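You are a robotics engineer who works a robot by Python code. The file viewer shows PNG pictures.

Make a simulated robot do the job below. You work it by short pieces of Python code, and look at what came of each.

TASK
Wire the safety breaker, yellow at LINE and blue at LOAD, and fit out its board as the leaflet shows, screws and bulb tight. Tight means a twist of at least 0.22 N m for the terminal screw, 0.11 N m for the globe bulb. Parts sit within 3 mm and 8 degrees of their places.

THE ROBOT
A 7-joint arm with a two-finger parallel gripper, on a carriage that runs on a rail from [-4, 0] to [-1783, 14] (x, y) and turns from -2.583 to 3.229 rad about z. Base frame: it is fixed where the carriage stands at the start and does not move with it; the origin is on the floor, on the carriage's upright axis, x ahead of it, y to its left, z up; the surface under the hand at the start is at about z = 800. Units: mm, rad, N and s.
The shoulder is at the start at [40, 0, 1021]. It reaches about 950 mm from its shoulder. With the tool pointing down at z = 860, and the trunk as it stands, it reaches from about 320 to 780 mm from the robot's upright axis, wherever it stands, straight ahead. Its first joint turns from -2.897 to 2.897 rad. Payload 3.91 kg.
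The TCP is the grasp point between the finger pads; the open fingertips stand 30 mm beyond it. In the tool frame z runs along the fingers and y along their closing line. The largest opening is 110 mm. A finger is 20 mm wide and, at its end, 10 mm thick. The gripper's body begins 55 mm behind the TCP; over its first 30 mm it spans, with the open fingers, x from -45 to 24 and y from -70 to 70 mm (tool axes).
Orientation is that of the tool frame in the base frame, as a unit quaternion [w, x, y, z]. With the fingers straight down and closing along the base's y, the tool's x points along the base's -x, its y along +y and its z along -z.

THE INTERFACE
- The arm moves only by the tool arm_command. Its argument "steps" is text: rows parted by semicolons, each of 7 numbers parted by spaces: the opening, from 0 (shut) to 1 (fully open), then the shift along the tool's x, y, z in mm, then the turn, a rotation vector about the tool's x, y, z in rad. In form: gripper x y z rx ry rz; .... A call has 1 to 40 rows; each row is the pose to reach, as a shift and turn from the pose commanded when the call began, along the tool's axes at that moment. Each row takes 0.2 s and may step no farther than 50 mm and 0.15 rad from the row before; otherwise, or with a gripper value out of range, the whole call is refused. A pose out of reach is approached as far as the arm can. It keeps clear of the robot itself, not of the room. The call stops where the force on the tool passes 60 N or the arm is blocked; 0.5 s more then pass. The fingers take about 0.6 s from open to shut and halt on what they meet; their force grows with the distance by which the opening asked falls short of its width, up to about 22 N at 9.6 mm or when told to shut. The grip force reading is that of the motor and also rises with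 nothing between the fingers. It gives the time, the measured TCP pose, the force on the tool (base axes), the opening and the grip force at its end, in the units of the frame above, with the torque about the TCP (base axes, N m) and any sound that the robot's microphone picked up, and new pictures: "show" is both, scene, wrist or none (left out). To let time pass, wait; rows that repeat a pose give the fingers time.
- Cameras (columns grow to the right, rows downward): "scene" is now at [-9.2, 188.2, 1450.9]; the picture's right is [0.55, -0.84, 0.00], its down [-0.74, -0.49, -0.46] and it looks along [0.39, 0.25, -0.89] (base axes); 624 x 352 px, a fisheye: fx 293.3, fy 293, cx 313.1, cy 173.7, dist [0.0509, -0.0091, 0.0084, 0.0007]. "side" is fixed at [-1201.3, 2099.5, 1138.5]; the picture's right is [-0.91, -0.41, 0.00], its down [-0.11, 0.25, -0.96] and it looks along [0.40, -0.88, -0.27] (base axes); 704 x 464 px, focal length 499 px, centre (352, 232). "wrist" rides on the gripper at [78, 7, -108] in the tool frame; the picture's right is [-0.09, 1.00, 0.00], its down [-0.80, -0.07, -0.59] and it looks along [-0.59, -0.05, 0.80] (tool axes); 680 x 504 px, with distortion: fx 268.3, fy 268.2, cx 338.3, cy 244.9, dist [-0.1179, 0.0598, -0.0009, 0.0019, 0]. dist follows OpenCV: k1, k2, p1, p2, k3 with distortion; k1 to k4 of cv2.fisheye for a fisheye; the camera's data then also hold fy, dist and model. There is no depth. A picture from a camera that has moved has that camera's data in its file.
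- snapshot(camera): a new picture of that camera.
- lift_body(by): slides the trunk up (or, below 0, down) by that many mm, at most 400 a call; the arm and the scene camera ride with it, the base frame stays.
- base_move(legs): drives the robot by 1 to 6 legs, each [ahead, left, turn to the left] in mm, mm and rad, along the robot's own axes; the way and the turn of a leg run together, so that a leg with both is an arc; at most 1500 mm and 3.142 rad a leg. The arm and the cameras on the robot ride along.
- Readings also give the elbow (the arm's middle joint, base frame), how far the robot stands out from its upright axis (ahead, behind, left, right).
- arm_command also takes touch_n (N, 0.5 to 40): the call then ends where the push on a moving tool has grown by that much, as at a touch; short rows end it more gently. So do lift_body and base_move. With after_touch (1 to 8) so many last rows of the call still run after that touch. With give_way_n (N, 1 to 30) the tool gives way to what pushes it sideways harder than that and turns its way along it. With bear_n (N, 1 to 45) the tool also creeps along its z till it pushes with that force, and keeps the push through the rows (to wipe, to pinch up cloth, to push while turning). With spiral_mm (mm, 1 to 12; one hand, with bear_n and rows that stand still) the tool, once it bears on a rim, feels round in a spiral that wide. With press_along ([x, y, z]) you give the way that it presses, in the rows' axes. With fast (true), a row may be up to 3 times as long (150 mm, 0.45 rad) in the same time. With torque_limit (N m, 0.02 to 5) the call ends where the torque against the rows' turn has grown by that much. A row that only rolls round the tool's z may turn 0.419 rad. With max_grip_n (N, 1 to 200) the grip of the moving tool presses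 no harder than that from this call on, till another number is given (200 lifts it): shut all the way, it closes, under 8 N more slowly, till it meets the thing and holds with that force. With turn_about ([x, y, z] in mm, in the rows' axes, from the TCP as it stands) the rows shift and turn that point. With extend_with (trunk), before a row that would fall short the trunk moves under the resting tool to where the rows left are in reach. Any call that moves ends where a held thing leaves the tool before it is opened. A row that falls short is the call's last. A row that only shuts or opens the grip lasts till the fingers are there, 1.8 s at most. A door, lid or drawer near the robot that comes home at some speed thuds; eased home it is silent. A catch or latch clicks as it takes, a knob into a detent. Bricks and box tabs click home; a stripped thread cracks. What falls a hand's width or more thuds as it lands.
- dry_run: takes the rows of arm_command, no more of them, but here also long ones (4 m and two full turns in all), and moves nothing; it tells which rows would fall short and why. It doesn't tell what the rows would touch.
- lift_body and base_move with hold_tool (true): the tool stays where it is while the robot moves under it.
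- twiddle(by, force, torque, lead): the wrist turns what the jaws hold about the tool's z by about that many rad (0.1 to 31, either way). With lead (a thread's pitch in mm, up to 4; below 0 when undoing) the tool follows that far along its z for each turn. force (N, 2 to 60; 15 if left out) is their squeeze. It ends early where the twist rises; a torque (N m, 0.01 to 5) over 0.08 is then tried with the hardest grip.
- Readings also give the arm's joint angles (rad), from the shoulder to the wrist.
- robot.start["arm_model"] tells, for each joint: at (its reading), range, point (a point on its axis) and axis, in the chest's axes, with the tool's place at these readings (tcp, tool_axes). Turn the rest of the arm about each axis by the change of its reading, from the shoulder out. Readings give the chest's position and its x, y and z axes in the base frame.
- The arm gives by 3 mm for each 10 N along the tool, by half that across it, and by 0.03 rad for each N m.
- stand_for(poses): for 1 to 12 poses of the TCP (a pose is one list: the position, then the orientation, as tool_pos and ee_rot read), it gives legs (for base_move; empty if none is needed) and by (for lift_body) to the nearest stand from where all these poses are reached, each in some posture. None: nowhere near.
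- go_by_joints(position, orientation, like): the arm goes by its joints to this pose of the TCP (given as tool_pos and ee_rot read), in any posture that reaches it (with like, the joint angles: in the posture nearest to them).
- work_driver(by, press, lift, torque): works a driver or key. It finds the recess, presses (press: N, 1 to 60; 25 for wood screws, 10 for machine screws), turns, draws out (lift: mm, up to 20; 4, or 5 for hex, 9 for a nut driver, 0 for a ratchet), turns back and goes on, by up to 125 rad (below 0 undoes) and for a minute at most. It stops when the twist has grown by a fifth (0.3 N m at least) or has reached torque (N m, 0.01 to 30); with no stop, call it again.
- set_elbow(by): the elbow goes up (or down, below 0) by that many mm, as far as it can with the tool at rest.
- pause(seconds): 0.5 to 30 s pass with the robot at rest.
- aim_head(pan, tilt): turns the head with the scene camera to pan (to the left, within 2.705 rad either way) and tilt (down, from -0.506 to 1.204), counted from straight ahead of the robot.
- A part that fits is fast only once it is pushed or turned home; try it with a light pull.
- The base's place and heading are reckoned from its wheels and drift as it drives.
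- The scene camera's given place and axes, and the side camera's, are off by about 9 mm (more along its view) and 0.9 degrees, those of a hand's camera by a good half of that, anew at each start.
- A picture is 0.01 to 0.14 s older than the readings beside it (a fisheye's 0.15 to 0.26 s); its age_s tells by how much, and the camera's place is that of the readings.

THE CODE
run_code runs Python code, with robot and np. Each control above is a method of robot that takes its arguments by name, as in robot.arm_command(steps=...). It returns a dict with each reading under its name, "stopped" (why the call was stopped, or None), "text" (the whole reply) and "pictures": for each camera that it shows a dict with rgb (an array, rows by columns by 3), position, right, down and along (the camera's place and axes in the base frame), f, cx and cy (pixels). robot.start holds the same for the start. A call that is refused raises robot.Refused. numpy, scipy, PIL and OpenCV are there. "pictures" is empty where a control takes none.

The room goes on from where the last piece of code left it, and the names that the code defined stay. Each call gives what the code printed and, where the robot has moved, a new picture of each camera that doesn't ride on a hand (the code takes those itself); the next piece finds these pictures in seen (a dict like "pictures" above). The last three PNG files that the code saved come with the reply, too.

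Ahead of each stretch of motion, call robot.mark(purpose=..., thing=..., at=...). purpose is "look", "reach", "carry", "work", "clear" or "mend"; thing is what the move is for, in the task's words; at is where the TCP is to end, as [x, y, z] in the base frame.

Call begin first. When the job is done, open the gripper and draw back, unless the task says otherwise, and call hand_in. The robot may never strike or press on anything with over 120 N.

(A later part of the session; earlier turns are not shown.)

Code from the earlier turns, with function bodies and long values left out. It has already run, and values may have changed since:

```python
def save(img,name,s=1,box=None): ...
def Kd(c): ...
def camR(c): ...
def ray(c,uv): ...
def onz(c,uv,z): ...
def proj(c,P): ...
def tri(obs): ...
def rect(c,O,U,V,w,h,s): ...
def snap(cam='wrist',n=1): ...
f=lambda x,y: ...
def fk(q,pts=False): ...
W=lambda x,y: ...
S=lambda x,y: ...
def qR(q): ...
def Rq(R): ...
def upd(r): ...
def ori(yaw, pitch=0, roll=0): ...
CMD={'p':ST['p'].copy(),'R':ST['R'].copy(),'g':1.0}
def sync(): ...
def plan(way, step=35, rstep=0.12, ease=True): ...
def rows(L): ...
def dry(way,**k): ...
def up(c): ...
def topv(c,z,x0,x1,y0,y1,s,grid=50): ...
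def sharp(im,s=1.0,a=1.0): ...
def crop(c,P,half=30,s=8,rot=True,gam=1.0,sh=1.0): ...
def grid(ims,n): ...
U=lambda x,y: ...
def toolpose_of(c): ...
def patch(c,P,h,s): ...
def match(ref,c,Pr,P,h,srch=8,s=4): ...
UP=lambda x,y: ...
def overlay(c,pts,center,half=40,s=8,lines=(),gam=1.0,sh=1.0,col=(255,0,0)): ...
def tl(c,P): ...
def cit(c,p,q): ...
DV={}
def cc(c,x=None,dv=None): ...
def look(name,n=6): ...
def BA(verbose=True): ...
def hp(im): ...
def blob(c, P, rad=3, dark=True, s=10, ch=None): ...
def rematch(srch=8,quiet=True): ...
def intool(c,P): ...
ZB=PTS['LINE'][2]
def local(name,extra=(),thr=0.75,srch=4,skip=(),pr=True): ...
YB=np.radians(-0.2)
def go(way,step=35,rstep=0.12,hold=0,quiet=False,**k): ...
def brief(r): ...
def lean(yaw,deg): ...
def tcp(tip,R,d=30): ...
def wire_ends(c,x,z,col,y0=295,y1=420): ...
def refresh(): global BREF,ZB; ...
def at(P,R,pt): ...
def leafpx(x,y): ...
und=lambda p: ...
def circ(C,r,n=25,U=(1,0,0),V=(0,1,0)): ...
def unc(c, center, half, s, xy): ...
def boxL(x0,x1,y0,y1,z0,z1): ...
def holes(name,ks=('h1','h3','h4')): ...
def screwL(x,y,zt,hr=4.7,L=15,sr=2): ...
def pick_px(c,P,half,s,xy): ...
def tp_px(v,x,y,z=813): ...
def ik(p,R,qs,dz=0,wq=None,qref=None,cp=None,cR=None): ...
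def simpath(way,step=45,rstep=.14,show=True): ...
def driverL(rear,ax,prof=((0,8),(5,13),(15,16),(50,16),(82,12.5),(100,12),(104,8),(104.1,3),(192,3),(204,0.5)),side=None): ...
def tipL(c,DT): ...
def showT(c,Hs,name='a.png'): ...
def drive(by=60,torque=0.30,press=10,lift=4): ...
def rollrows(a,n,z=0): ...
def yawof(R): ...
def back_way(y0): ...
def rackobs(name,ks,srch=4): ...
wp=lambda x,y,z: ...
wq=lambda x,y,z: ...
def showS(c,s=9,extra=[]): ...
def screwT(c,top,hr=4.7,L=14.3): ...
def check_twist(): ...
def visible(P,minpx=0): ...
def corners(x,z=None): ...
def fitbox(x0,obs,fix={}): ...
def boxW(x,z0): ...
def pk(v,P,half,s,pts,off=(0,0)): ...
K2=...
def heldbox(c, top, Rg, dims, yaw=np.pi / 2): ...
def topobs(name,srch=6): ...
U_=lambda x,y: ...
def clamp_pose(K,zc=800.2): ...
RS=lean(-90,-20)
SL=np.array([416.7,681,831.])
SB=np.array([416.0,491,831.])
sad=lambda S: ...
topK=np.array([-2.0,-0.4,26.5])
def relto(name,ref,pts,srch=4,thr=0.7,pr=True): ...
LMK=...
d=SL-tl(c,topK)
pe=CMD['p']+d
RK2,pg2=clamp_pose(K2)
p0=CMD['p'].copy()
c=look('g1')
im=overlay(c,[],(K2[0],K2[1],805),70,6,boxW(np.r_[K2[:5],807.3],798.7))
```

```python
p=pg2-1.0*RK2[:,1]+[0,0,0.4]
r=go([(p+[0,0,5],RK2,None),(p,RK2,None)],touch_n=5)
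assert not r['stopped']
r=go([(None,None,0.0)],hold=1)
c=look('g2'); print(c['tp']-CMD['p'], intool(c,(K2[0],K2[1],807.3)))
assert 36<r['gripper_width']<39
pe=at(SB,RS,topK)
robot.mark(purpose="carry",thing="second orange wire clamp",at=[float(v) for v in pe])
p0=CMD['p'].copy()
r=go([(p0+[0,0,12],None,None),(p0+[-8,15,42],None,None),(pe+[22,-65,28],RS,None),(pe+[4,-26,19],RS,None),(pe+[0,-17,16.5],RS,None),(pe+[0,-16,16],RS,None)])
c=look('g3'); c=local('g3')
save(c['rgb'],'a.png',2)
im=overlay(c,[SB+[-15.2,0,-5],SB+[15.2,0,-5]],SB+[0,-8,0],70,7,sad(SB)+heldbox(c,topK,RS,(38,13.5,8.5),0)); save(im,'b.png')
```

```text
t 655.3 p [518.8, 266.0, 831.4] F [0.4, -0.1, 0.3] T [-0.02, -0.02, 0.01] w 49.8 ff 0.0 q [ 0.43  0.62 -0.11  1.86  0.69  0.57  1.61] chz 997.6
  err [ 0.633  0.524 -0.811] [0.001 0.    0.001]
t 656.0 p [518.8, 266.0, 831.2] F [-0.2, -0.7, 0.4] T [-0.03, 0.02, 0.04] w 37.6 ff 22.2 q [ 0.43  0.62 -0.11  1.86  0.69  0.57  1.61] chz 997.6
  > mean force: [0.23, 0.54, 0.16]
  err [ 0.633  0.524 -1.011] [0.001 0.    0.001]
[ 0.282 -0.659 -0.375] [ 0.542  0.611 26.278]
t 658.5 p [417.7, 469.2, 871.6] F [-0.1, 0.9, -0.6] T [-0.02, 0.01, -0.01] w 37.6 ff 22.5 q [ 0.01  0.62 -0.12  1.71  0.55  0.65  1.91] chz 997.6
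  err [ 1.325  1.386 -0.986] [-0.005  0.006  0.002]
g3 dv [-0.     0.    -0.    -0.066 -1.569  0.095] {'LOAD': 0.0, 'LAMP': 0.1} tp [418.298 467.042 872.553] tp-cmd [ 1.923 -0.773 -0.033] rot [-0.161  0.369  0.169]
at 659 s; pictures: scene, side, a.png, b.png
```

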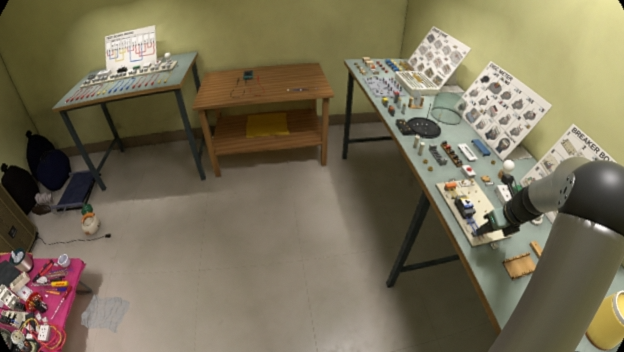

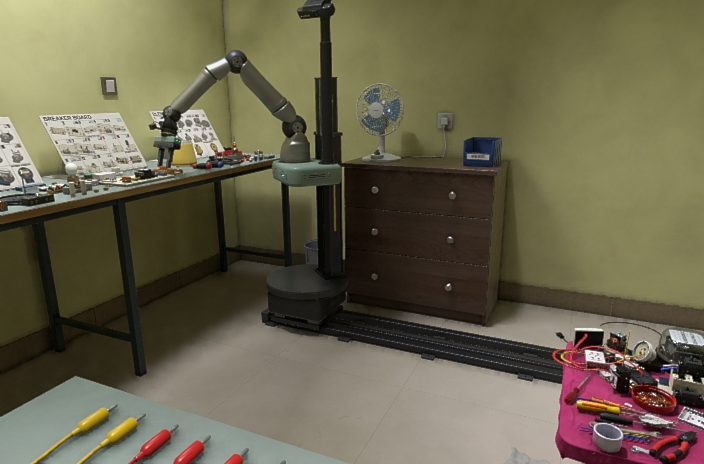

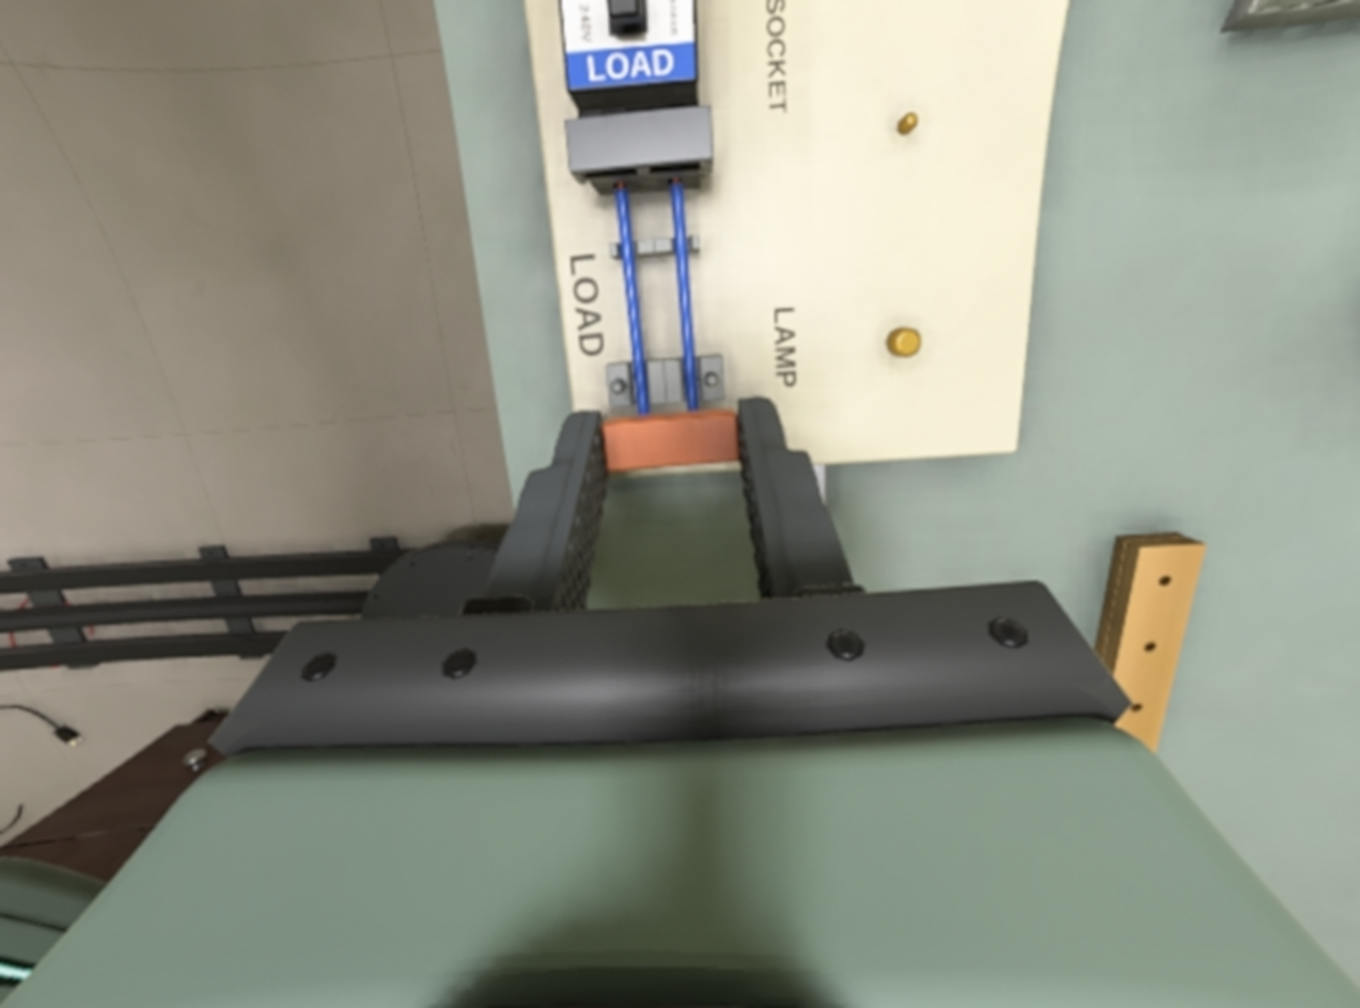

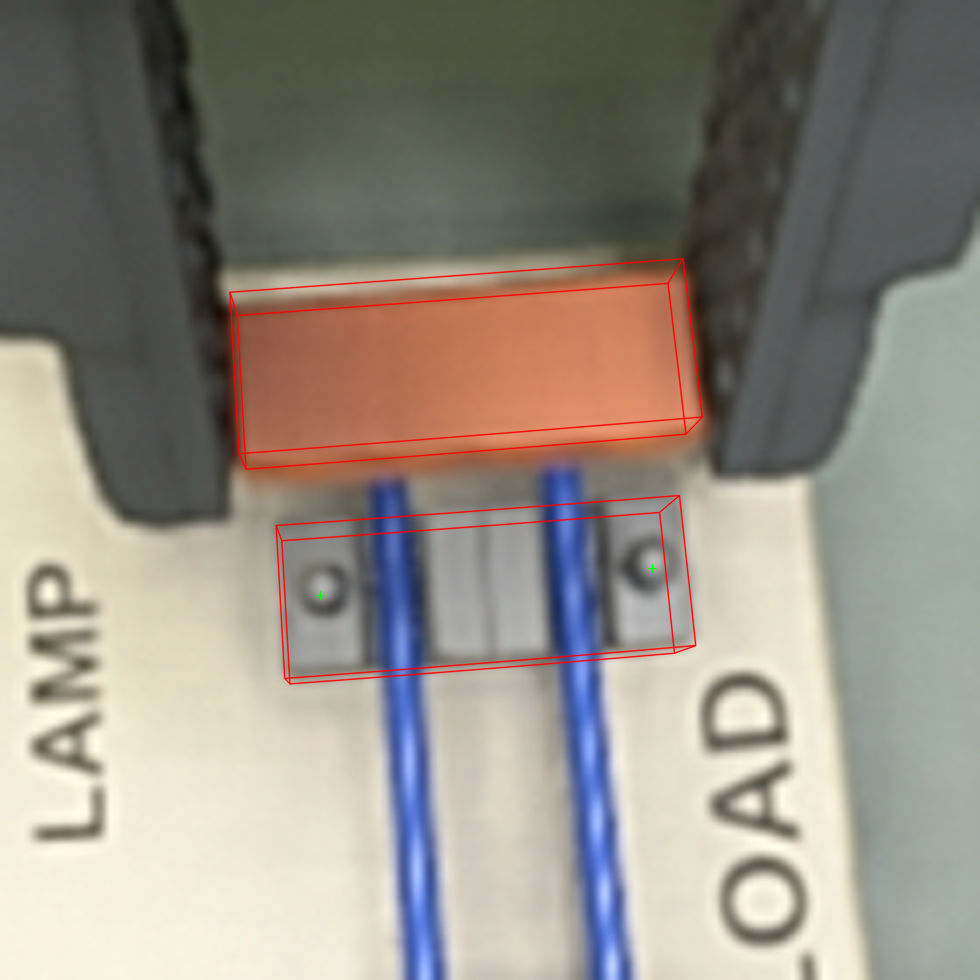

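```python
topK2=np.array([-1.05,-0.4,26.4])
pins=[onz(c,unc(c,SB+[0,-8,0],70,7,xy),826) for xy in [(323,590),(650,566)]]; print(pins)
SB[:2]=np.mean(pins,0)[:2]+[-0.1,-0.5]; off=c['tp']-CMD['p']
pe=at(SB,RS,topK2)-off*0.4
r=go([(pe+[0,-2,10.5],RS,None),(pe+[0,0,9],RS,None),(pe+[0,0,8.5],RS,None)])
LMB=[(456.7,498,ZB,11),(390.5,519,ZB,11),(457,580,ZB,10),(498,498,814,6),(498,563,812,5),(540,457,ZB,6)]
c=look('g4'); c=relto('g4','g3',LMB)
print('clamp top',tl(c,topK2),'target',SB)
im=overlay(c,[],SB+[0,0,0],70,7,sad(SB)+heldbox(c,topK2,RS,(38,13.5,8.5),0)); save(im,'b.png')
```

```text
[array([430.926, 490.56 , 826.   ]), array([401.005, 490.77 , 826.   ])]
t 659.5 p [415.3, 483.6, 864.2] F [0.0, -0.4, -0.5] T [-0.01, 0.0, 0.02] w 37.6 ff 22.1 q [-0.    0.65 -0.12  1.68  0.55  0.64  1.93] chz 997.6
  err [-0.168  1.17  -0.48 ] [-0.002  0.006  0.003]
g4 dv [-0.    -0.    -0.    -0.519 -1.239  0.851] {0: (0.3, 0.77), 1: (0.1, 0.99), 2: (0.0, 0.99), 3: (0.1, 0.98), 4: (0.0, 1.0), 5: (0.1, 1.0)} tp [416.671 481.56  864.589] tp-cmd [ 1.203 -0.871 -0.091]
clamp top [416.106 489.549 839.408] target [415.865 490.165 831.   ]
at 660 s; pictures: scene, side, b.png
```

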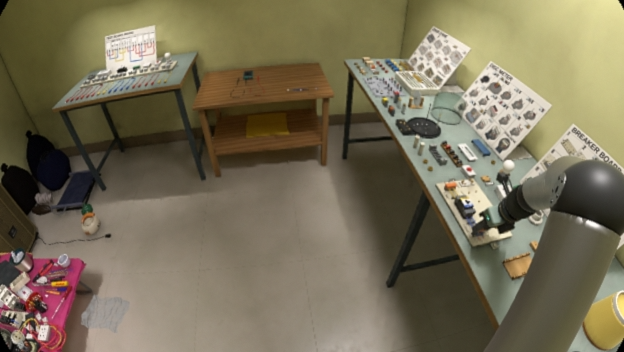

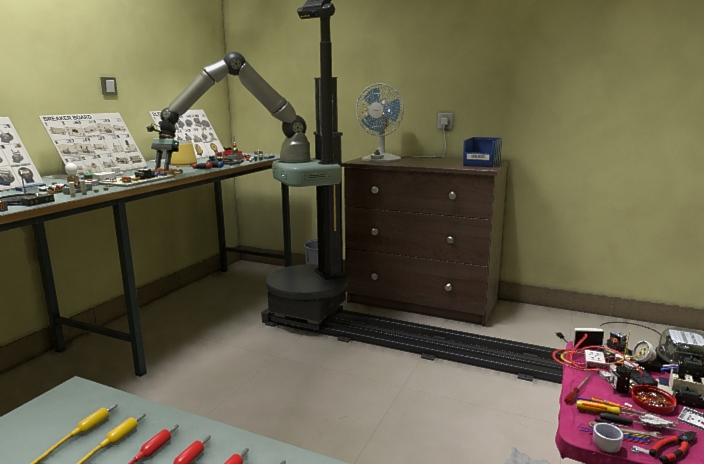

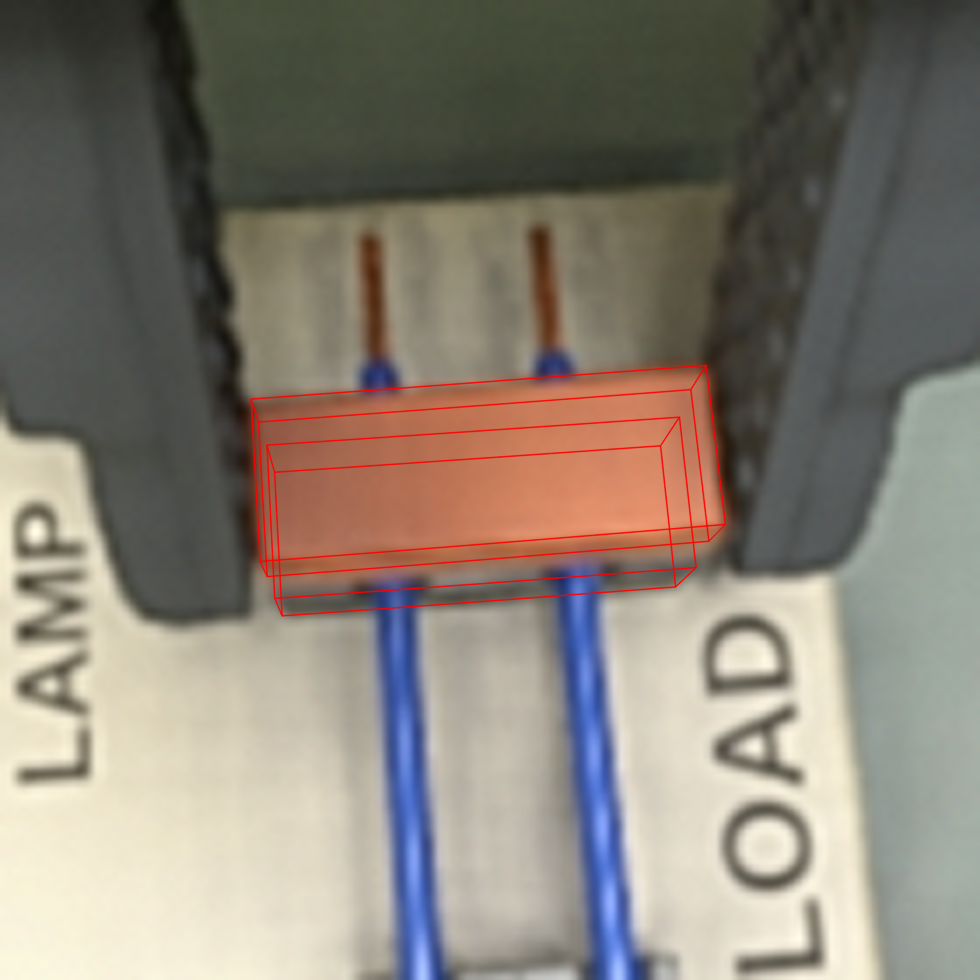

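```python
d=SB-tl(c,topK2); pe=CMD['p']+d
robot.mark(purpose="work",thing="second orange wire clamp",at=[float(v) for v in pe])
r=go([(pe+[0,0,z],None,None) for z in (7,5,3,1,-1,-3)],touch_n=7)
c=look('g5'); c=relto('g5','g3',LMB)
print('clamp top',tl(c,topK2),'target',SB, CMD['p']-pe)
if tl(c,topK2)[2]<833:
    r=go([(pe+[0,0,-4.5],None,None),(pe+[0,0,-6],None,None)],hold=1)
    c=look('g6'); c=relto('g6','g3',LMB); print('clamp top',tl(c,topK2))
im=overlay(c,[],SB+[0,0,0],70,7,sad(SB)+heldbox(c,topK2,RS,(38,13.5,8.5),0)); save(im,'b.png')
```

```text
t 661.6 p [414.9, 483.0, 857.1] F [-1.0, -0.2, -0.3] T [0.03, -0.06, 0.01] w 37.6 ff 22.5 q [-0.    0.66 -0.11  1.69  0.56  0.62  1.92] chz 997.6
  > heard: snap
  > stopped in row 6: the force on the tool changed by as much as was asked; the commanded pose now lies on the row's line, as far along as the tool got
  err [-0.327 -0.046  0.   ] [ 0.001  0.004 -0.   ]
g5 dv [-0.     0.     0.    -0.442 -0.234 -1.29 ] {0: (0.2, 0.81), 1: (0.1, 0.99), 2: (0.1, 0.99), 3: (0.1, 0.97), 4: (0.0, 0.99), 5: (0.0, 1.0)} tp [416.133 481.621 856.004] tp-cmd [ 0.906 -1.425 -1.096]
clamp top [415.659 489.622 830.825] target [415.865 490.165 831.   ] [0.    0.    0.828]
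t 662.3 p [414.9, 482.9, 857.0] F [-4.0, -3.6, 15.1] T [-0.02, 0.02, 0.01] w 37.6 ff 21.9 q [ 0.    0.67 -0.11  1.68  0.56  0.62  1.92] chz 998.0
  err [-0.327 -0.146  6.728] [-0.001  0.004  0.006]
g6 dv [-0.     0.     0.    -0.304 -0.5   -0.634] {0: (0.2, 0.81), 1: (0.1, 0.99), 2: (0.1, 0.99), 3: (0.2, 0.97), 4: (0.0, 0.99), 5: (0.0, 1.0)} tp [416.121 481.594 855.991] tp-cmd [ 0.894 -1.452  5.719]
clamp top [415.656 489.641 830.826]
at 662 s; pictures: scene, side, b.png
```

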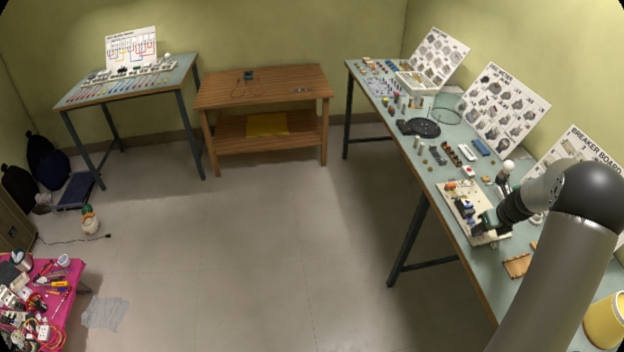

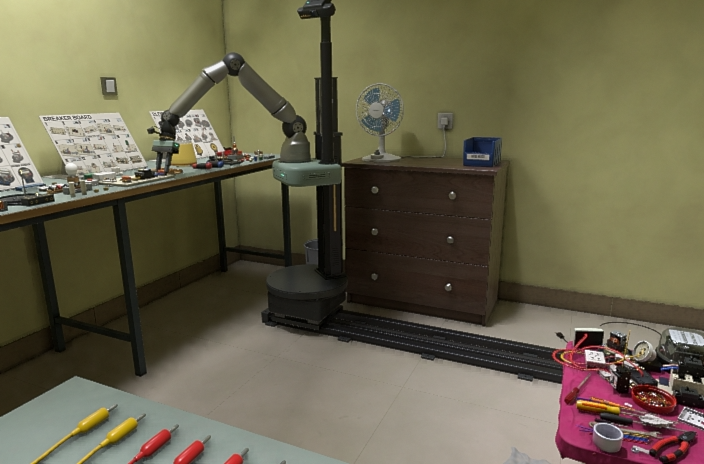

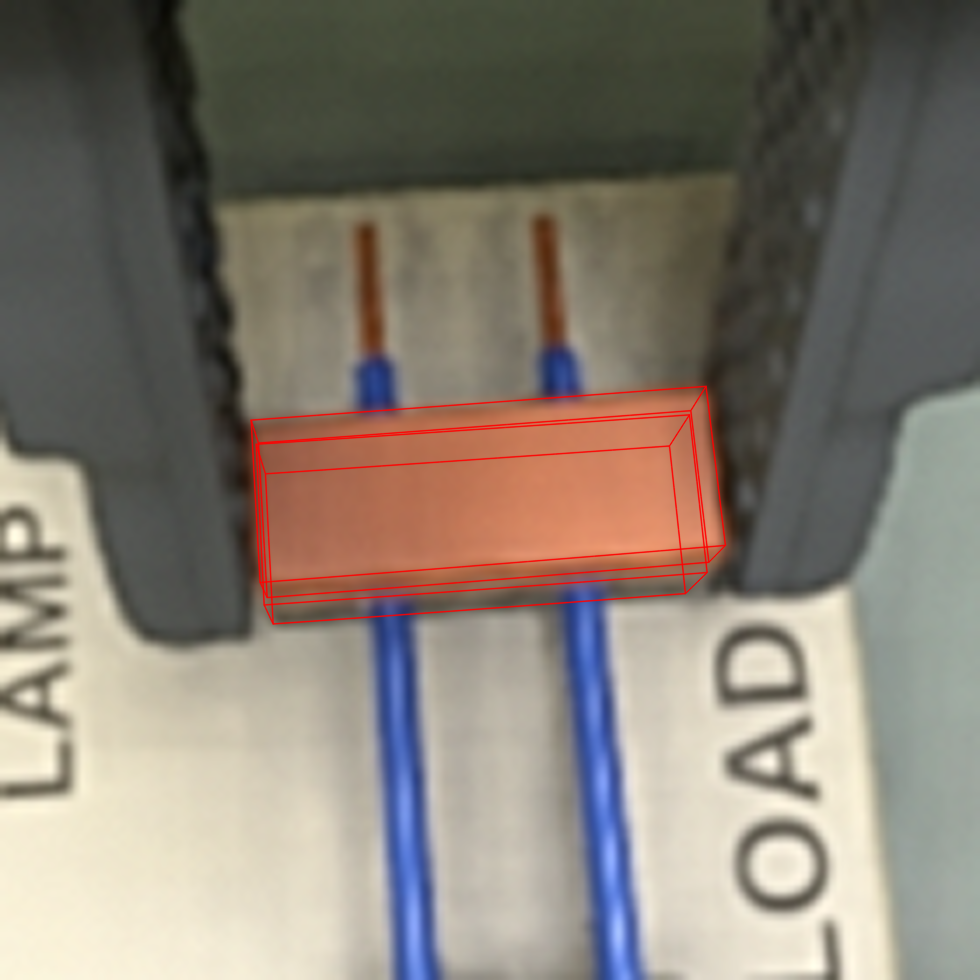

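```python
robot.mark(purpose="clear",thing="second orange wire clamp",at=[float(v) for v in pe+[0,0,0.5]])
r=go([(pe+[0,0,0.3],None,None),(None,None,0.45)])
FB=np.array([498,694,818.])
print(visible(FB)[:24])
ims=[crop(cc(n),FB,50,5) for n in ('f3','f4','e1','e2')]
save(np.vstack([np.hstack(ims[:2]),np.hstack(ims[2:])]),'a.png')
```

```text
t 663.1 p [416.6, 483.5, 856.0] F [-0.6, 0.7, -0.3] T [-0.02, 0.02, 0.04] w 49.5 ff 0.0 q [-0.    0.67 -0.11  1.68  0.56  0.62  1.92] chz 998.1
  err [ 1.373  0.454 -0.572] [-0.001  0.004  0.003]
[('e2', 137, 567, 158), ('e1', 148, 547, 130), ('K3', 165, 472, 53), ('K2', 171, 465, 56), ('G2', 174, 456, 166), ('G3', 177, 455, 139), ('G4', 177, 454, 139), ('K', 178, 463, 50), ('G', 180, 450, 168), ('f5', 180, 467, 187), ('f6', 180, 467, 187), ('f7', 180, 467, 187), ('I2', 184, 483, 140), ('f4', 186, 460, 186), ('I', 189, 477, 170), ('f3', 194, 460, 160), ('K4', 195, 437, 59), ('M3', 196, 528, 161), ('M2', 201, 520, 158), ('M', 209, 514, 152), ('G5', 217, 431, 158), ('I3', 224, 446, 161), ('M4', 237, 491, 140), ('C', 242, 480, 286)]
at 663 s; pictures: scene, side, a.png
```

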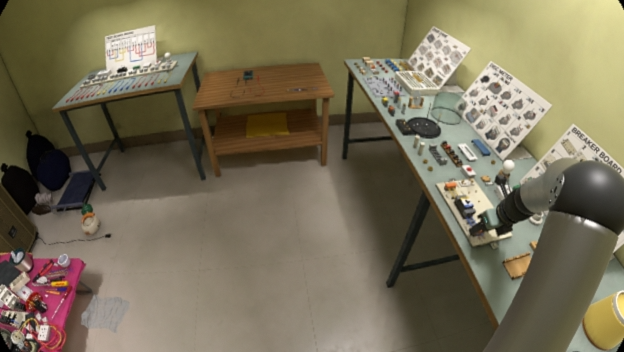

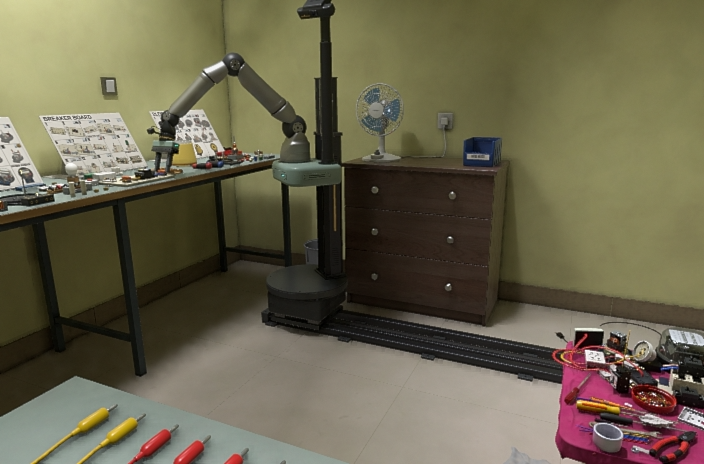

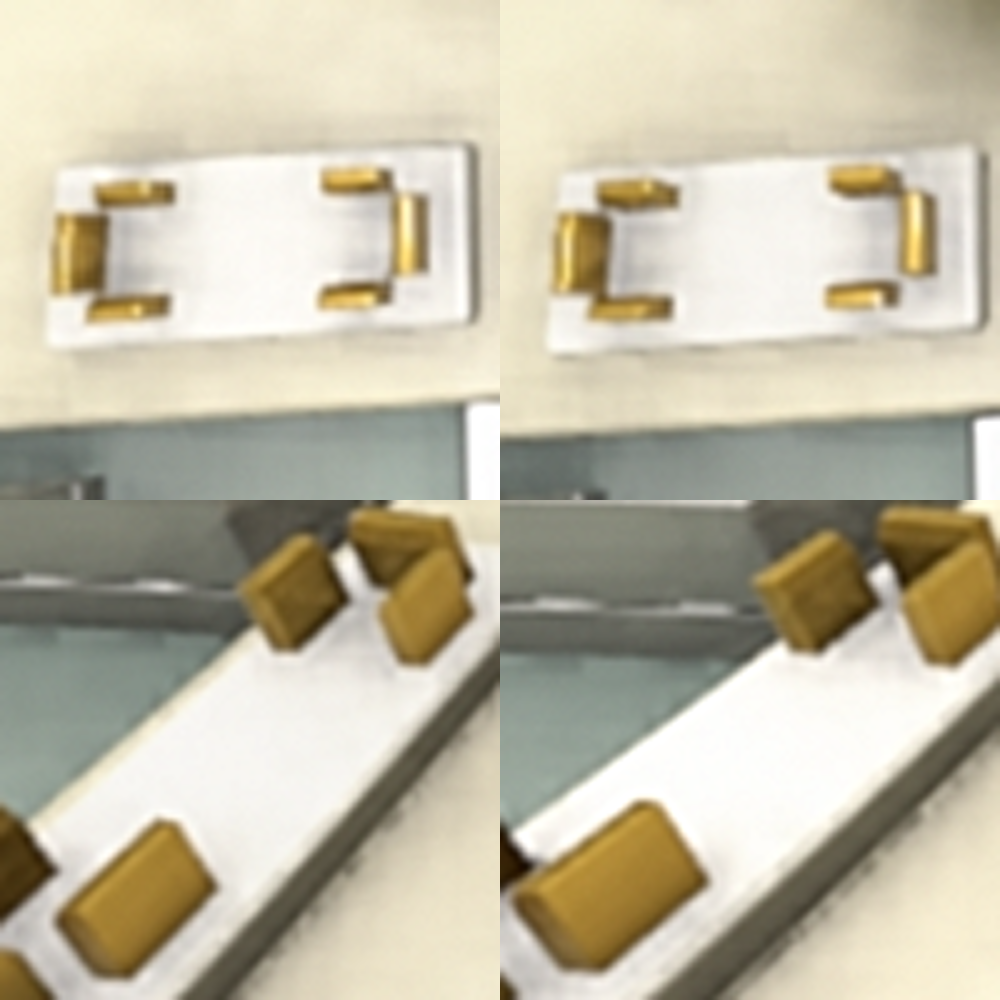

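```python
for n in ('e1','e2','M3'): 
    print(n, DV.get(n), cc(n)['position'])
save(cc('e1')['rgb'],'a.png',2)
ims=[crop(cc(n),FB,70,4) for n in ('e1','M3')]
save(np.hstack(ims),'b.png')
save(crop(cc('f3'),FB,50,10),'c.png')
```

```text
e1 [0. 0. 0. 0. 0. 0.] [435.941 592.326 906.399]
e2 None [437.837 593.315 888.991]
M3 [-0.001  0.    -0.001 -1.201 -0.487 -0.51 ] [374.281 695.616 970.61 ]
at 663 s; pictures: a.png, b.png, c.png
```

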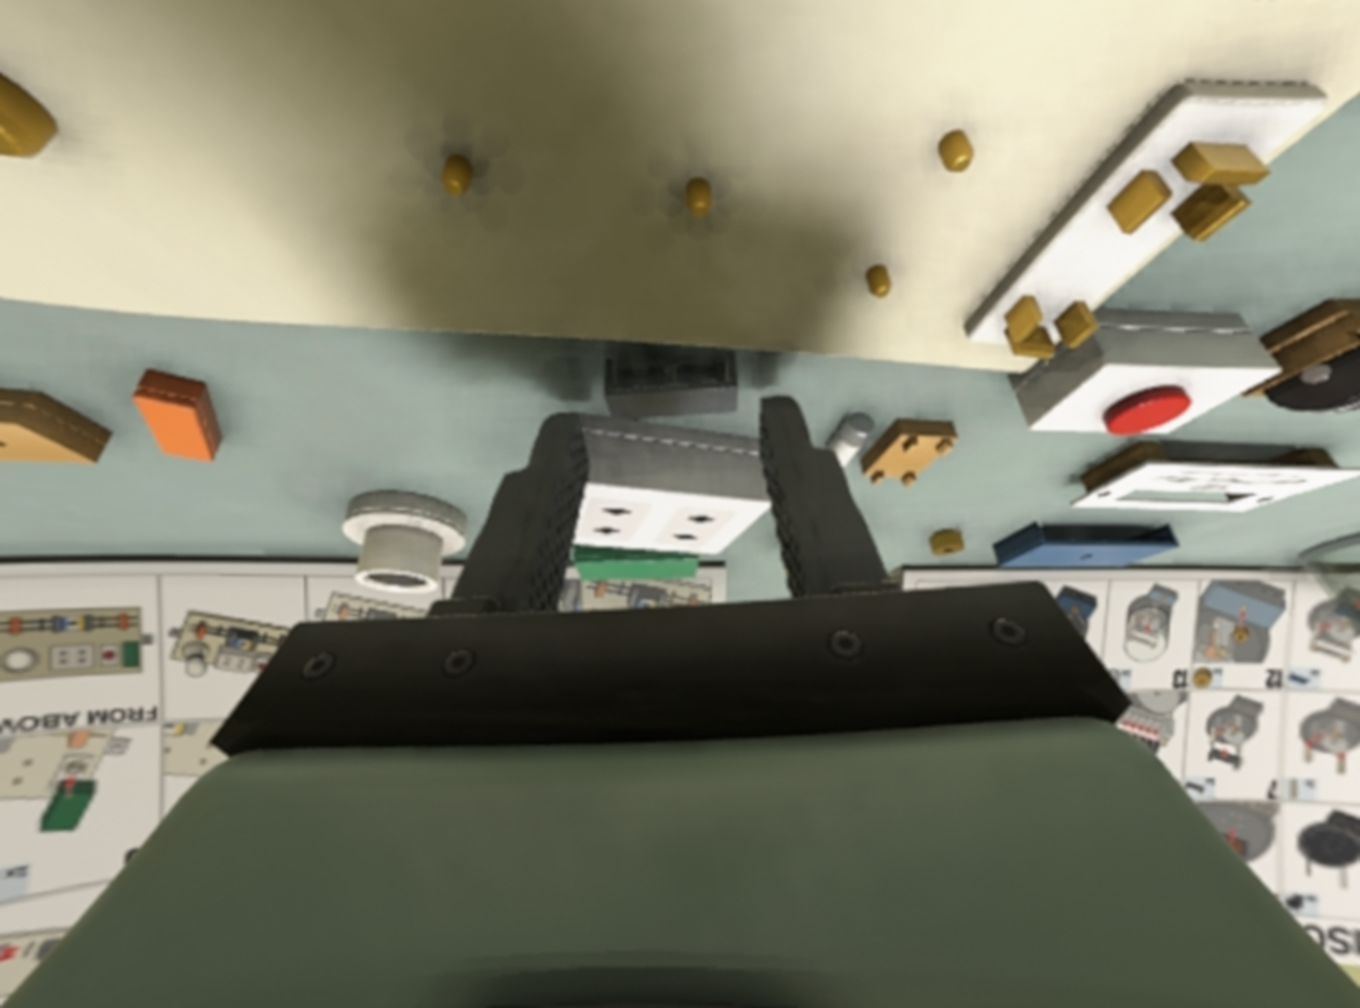

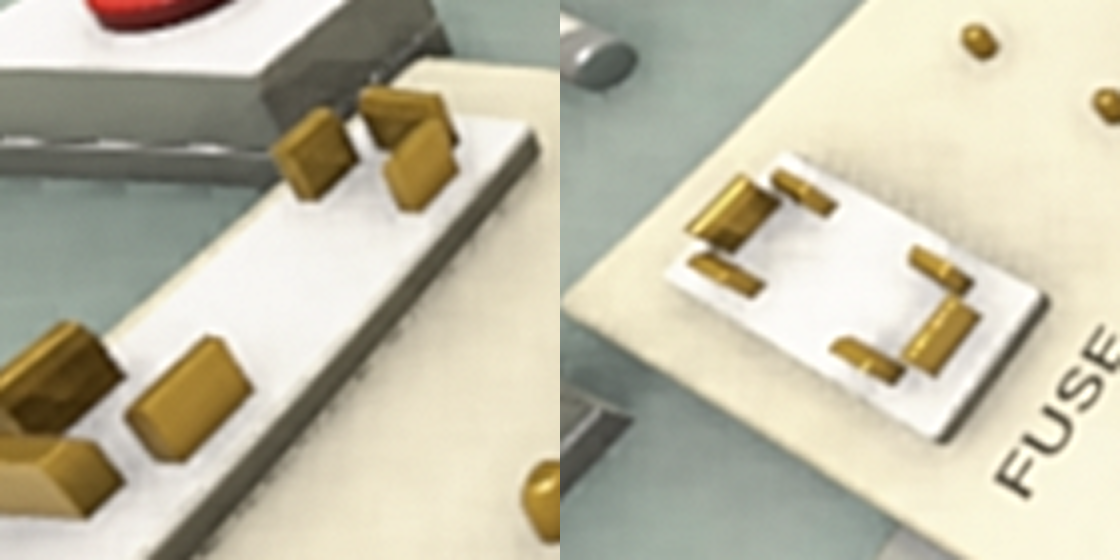

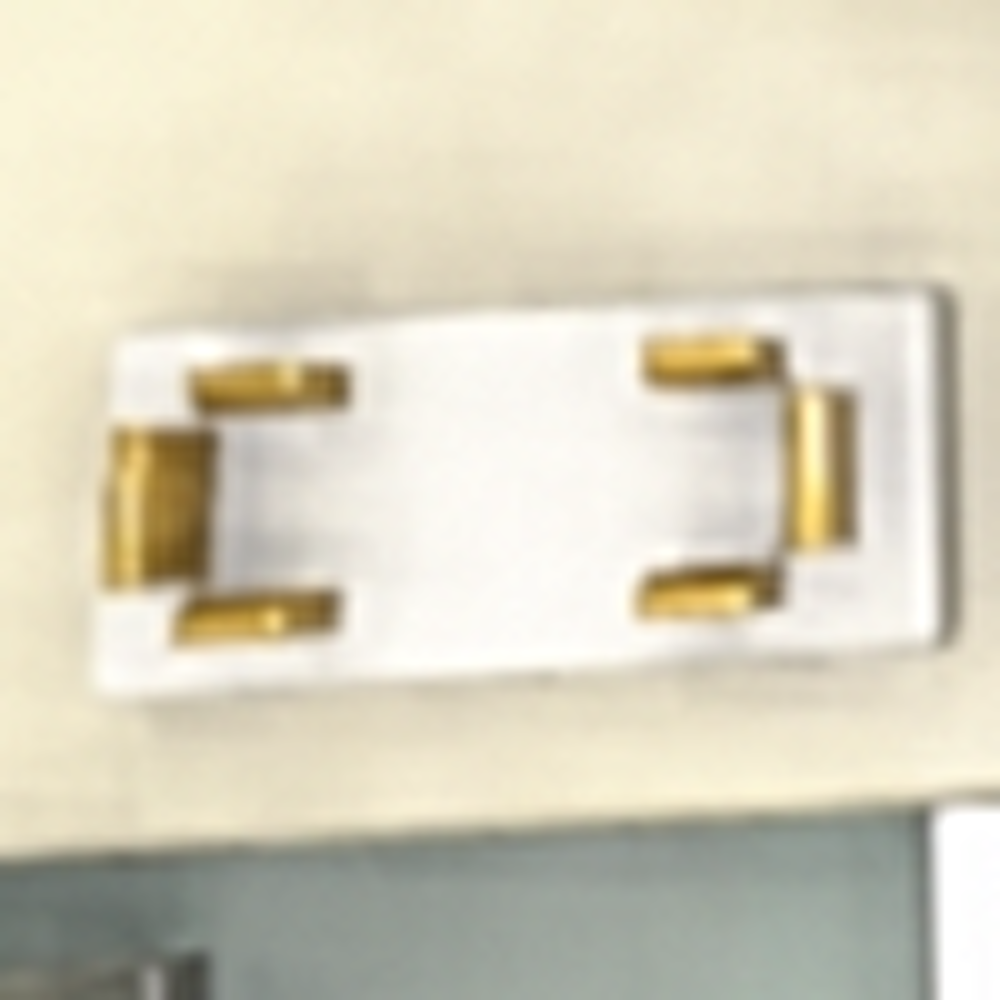

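```python
e1=cc('e1'); f3=cc('f3'); M3=cc('M3'); g3=cc('g3')
XB=fitbox([498,694,YB,55,23,814],[pk('f3',FB,50,10,[(118,342),(928,288),(932,640),(97,695)]),(e1,[np.array(p)/2-.25 for p in [(970,334),(1185,97),(1325,100)]]),pk('M3',FB,70,4,[(783,152),(1043,297),(935,437),(663,272)],(560,0))])
def fbase(X,zt=822):
    cx,cy=X[0],X[1]; L=boxW(X,ZB)
    for sx in(-1,1):
        for sy in(-1,1): L+=boxW(np.array([cx+sx*14.5,cy+sy*6.8,YB,8,2.6,zt]),X[5])
        L+=boxW(np.array([cx+sx*21.2,cy,YB,2.6,10,zt]),X[5])
    return L
ims=[overlay(cc(n),[],FB,h_,s_,fbase(XB)) for n,h_,s_ in (('f3',50,7),('e1',88,4))]
save(np.hstack([ims[0],ims[1][:700]]),'a.png')
```

```text
box [497.4 693.8] yaw -0.2 LWz [ 54.1  22.3 815.6] rms 0.78
at 663 s; pictures: a.png
```

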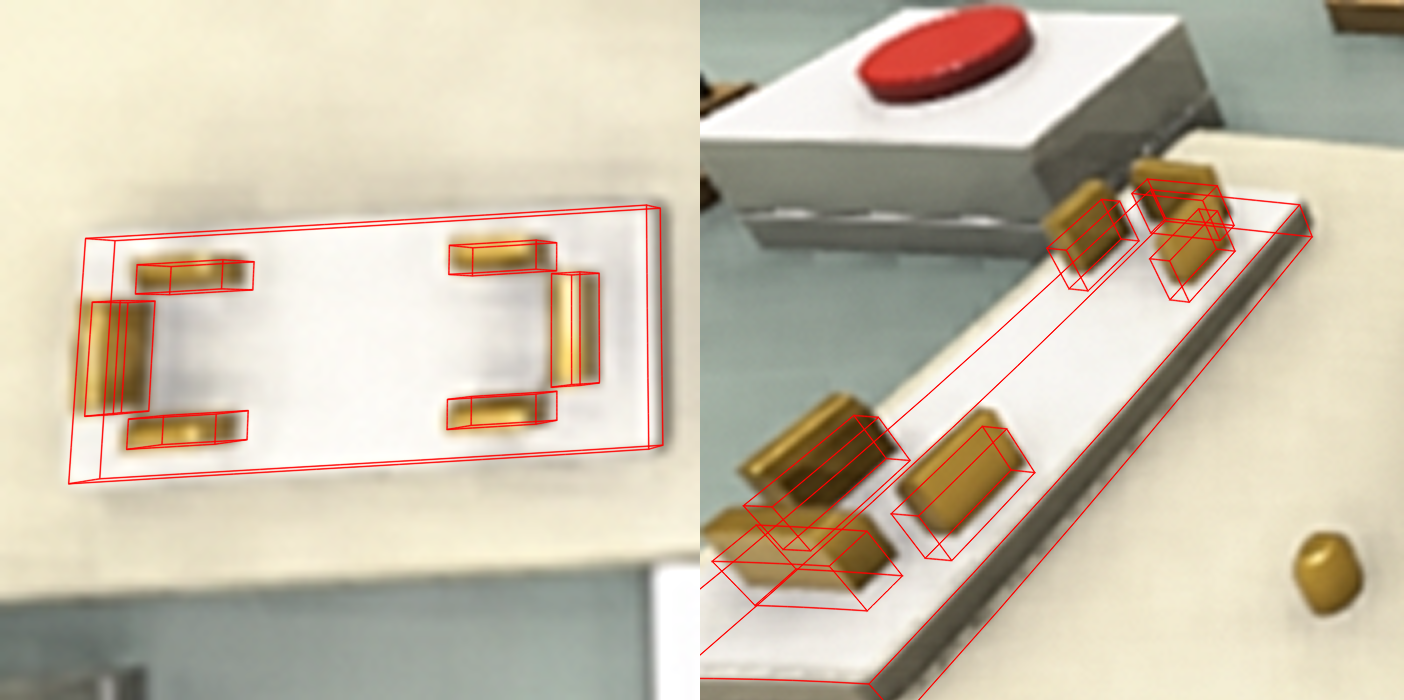

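```python
SO=np.array([622,612,820.])
print(visible(SO)[:40])
def sheet(P,names,half,s,n=3,gam=1.0,lines=None):
    ims=[(crop(cc(k),P,half,s,gam=gam) if lines is None else overlay(cc(k),[],P,half,s,lines,gam)) for k in names]
    while len(ims)%n: ims.append(ims[0]*0)
    return np.vstack([np.hstack(ims[i:i+n]) for i in range(0,len(ims),n)])
PF=np.array([605,675,808.])
save(sheet(PF,['f3','M3','e1','G5','d4','V2'],60,4),'a.png')
save(cc('f1')['rgb'][:1,:1],'b.png')
```

```text
[('e2', 197, 325, 273), ('e1', 206, 326, 253), ('K3', 255, 652, 190), ('K2', 259, 637, 188), ('V2', 259, 555, 285), ('V3', 262, 549, 284), ('V4', 262, 551, 286), ('K', 263, 632, 180), ('d4', 268, 28, 215), ('K4', 273, 591, 175), ('V', 273, 538, 267), ('d3', 278, 49, 201), ('f3', 278, 631, 266), ('G5', 280, 596, 254), ('I3', 290, 610, 256), ('d5', 292, 72, 175), ('U3', 297, 632, 55), ('W2', 297, 125, 266), ('W6', 297, 123, 257), ('W3', 298, 122, 265), ('W4', 298, 122, 266), ('W5', 300, 124, 253), ('e5', 301, 108, 254), ('e6', 301, 108, 254), ('e7', 301, 108, 254), ('e4', 302, 110, 248), ('W', 303, 127, 258), ('e3', 306, 116, 240), ('M', 309, 546, 289), ('W7', 315, 146, 228), ('e8', 322, 138, 216), ('M4', 330, 526, 267), ('P4', 366, 157, 88), ('Q2', 368, 137, 38), ('P3', 371, 159, 103), ('a3', 373, 151, 105), ('b2', 383, 135, 104), ('P6', 407, 388, 264), ('P5', 409, 371, 268), ('P2', 418, 346, 267)]
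at 663 s; pictures: a.png
```

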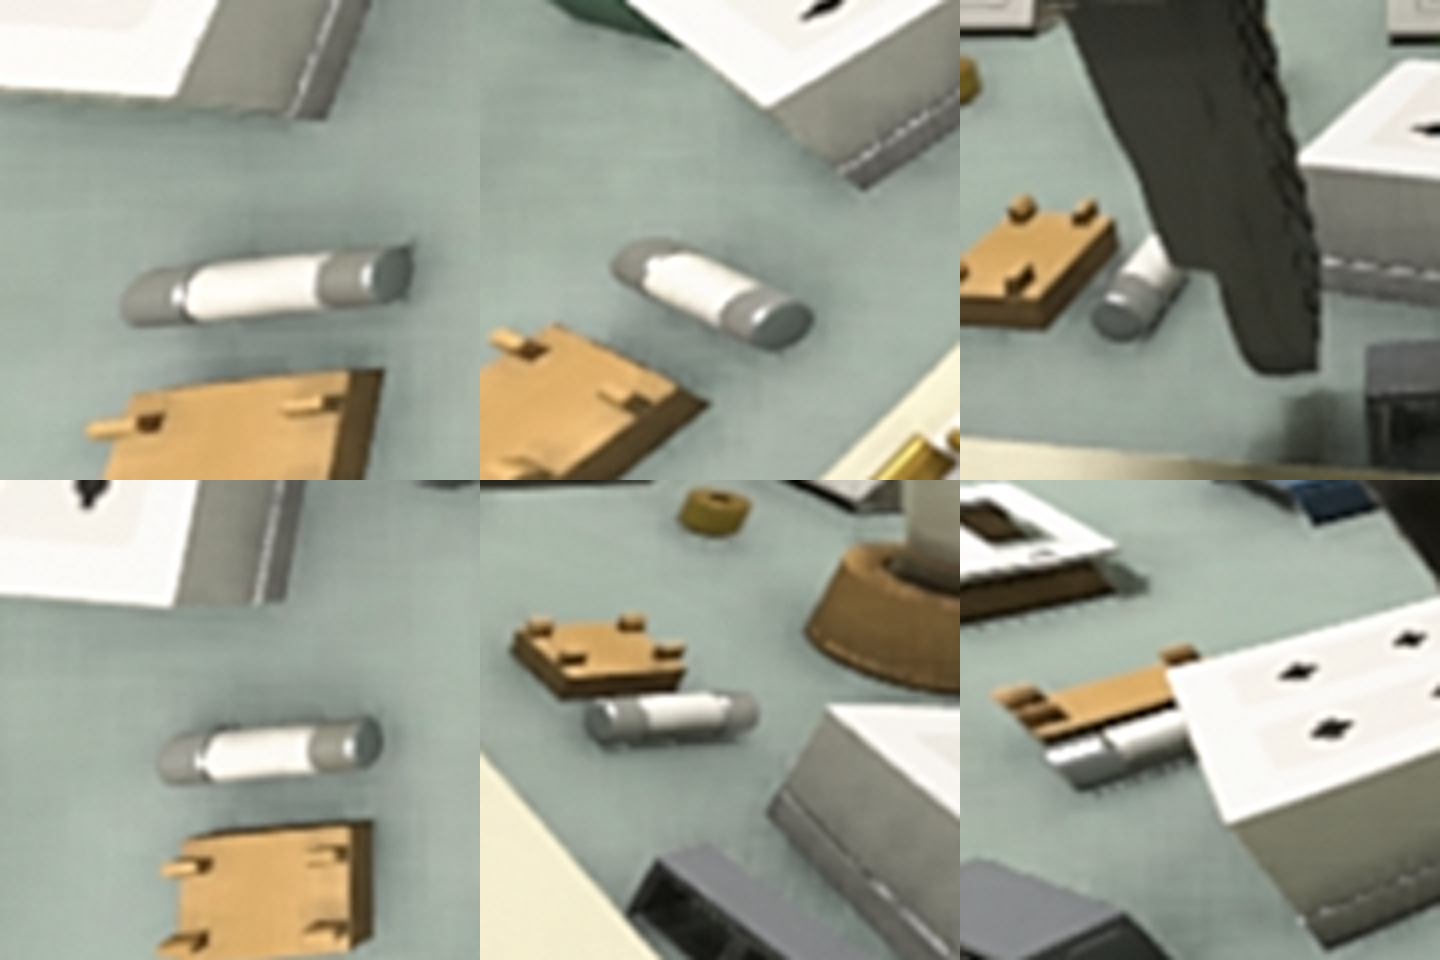

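```python
names=['f3','M3','e1','G5','d4','V2']
def T(P,half,s,names,pts,n=3):
    ob=[]
    for xy in pts:
        w=2*half*s; i=int(xy[0]//w)+n*int(xy[1]//w); c=cc(names[i]); ob.append((c,unc(c,P,half,s,(xy[0]%w,xy[1]%w))))
    Q,e=tri(ob); print(Q.round(1),[tuple(v) for v in np.array(e).tolist()]); return Q
t=lambda pts:T(PF,60,4,names,pts)
print('fuse near end centre'); t([(394,273),(785,323),(1116,321),(368,742),(599,722)])
print('cradle near -y bottom'); t([(385,369),(710,403),(1045,329),(373,821),(566,699)])
print('cradle near -y top'); t([(349,372),(679,387),(1040,296),(349,827),(560,680)])
print('cradle far -y top'); t([(133,394),(556,324),(1113,216),(186,837),(684,668)])
print('socket near +y top'); t([(178,96),(768,106),(1299,160),(173,606),(829,705),(1167,670)])
print('socket near +y bottom'); t([(327,119),(863,190),(285,601),(767,812)])
print('post near -y top'); t([(290,408),(603,396),(1016,272),(312,853),(571,651)])
```

```text
fuse near end centre
[582.6 682.3 803.1] [(0.4, 0.5), (1.1, 0.1), (0.0, -0.6), (-0.3, 0.0), (0.1, -0.0)]
cradle near -y bottom
[585.5 698.7 798.3] [(0.8, 0.3), (1.4, 0.3), (-0.3, -0.7), (0.2, 0.2), (1.1, -0.2)]
cradle near -y top
[584.7 698.6 805.1] [(-0.9, 0.4), (1.1, 0.2), (0.9, -1.8), (-1.0, -0.0), (-2.2, 0.8)]
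cradle far -y top
[616.  698.1 805.8] [(-1.1, 0.8), (1.5, 0.7), (0.1, -0.6), (-0.6, -0.7), (-0.6, -0.0)]
socket near +y top
[603.3 652.5 825.4] [(1.3, 0.6), (1.4, 1.1), (0.9, -0.9), (-0.2, -0.0), (0.4, -0.7), (0.1, -0.4)]
socket near +y bottom
[603.6 652.6 798.2] [(0.2, 0.2), (0.5, 0.5), (0.0, -0.2), (0.7, -0.5)]
post near -y top
[588.6 703.5 809.3] [(-1.9, 0.2), (-0.3, 1.1), (-0.4, 0.3), (-1.5, -1.7), (-1.5, 0.2)]
at 663 s; pictures: none, as the robot has not moved
```

```python
GC=np.array([700,608,812.])
print(visible(GC)[:60])
print(visible((700,715,845))[:40])
```

```text
[('e1', 280, 315, 277), ('W6', 356, 41, 253), ('W2', 357, 46, 261), ('W3', 358, 42, 260), ('W4', 358, 42, 262), ('W5', 359, 44, 249), ('W', 363, 50, 254), ('e3', 366, 34, 236), ('W7', 371, 75, 225), ('e8', 379, 67, 213), ('M4', 397, 568, 285), ('P4', 415, 74, 55), ('a3', 419, 66, 59), ('P3', 421, 83, 81), ('b2', 431, 46, 58), ('w2', 468, 396, 217), ('c1', 516, 388, 282)]
[('d5', 388, 81, 273), ('P4', 423, 86, 170), ('Q2', 424, 29, 108), ('P3', 429, 99, 187), ('e8', 432, 138, 279), ('a3', 440, 62, 167), ('P6', 450, 469, 289), ('b2', 452, 49, 169), ('w2', 503, 452, 244), ('c1', 512, 451, 288)]
at 663 s; pictures: none, as the robot has not moved
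```

```python
PG=np.array([665,610,812.])
save(sheet(PG,['w2','c1','W7','P3','M4','e8'],60,4),'a.png')
save(sheet(np.array([700,715,835.]),['w2','c1','d5','P3','e8','P6'],45,5),'b.png')
s=snap('scene',6); VW_s=s
save(crop(s,(620,600,820),60,8,rot=False),'c.png')
```

```text
at 663 s; pictures: a.png, b.png, c.png
```

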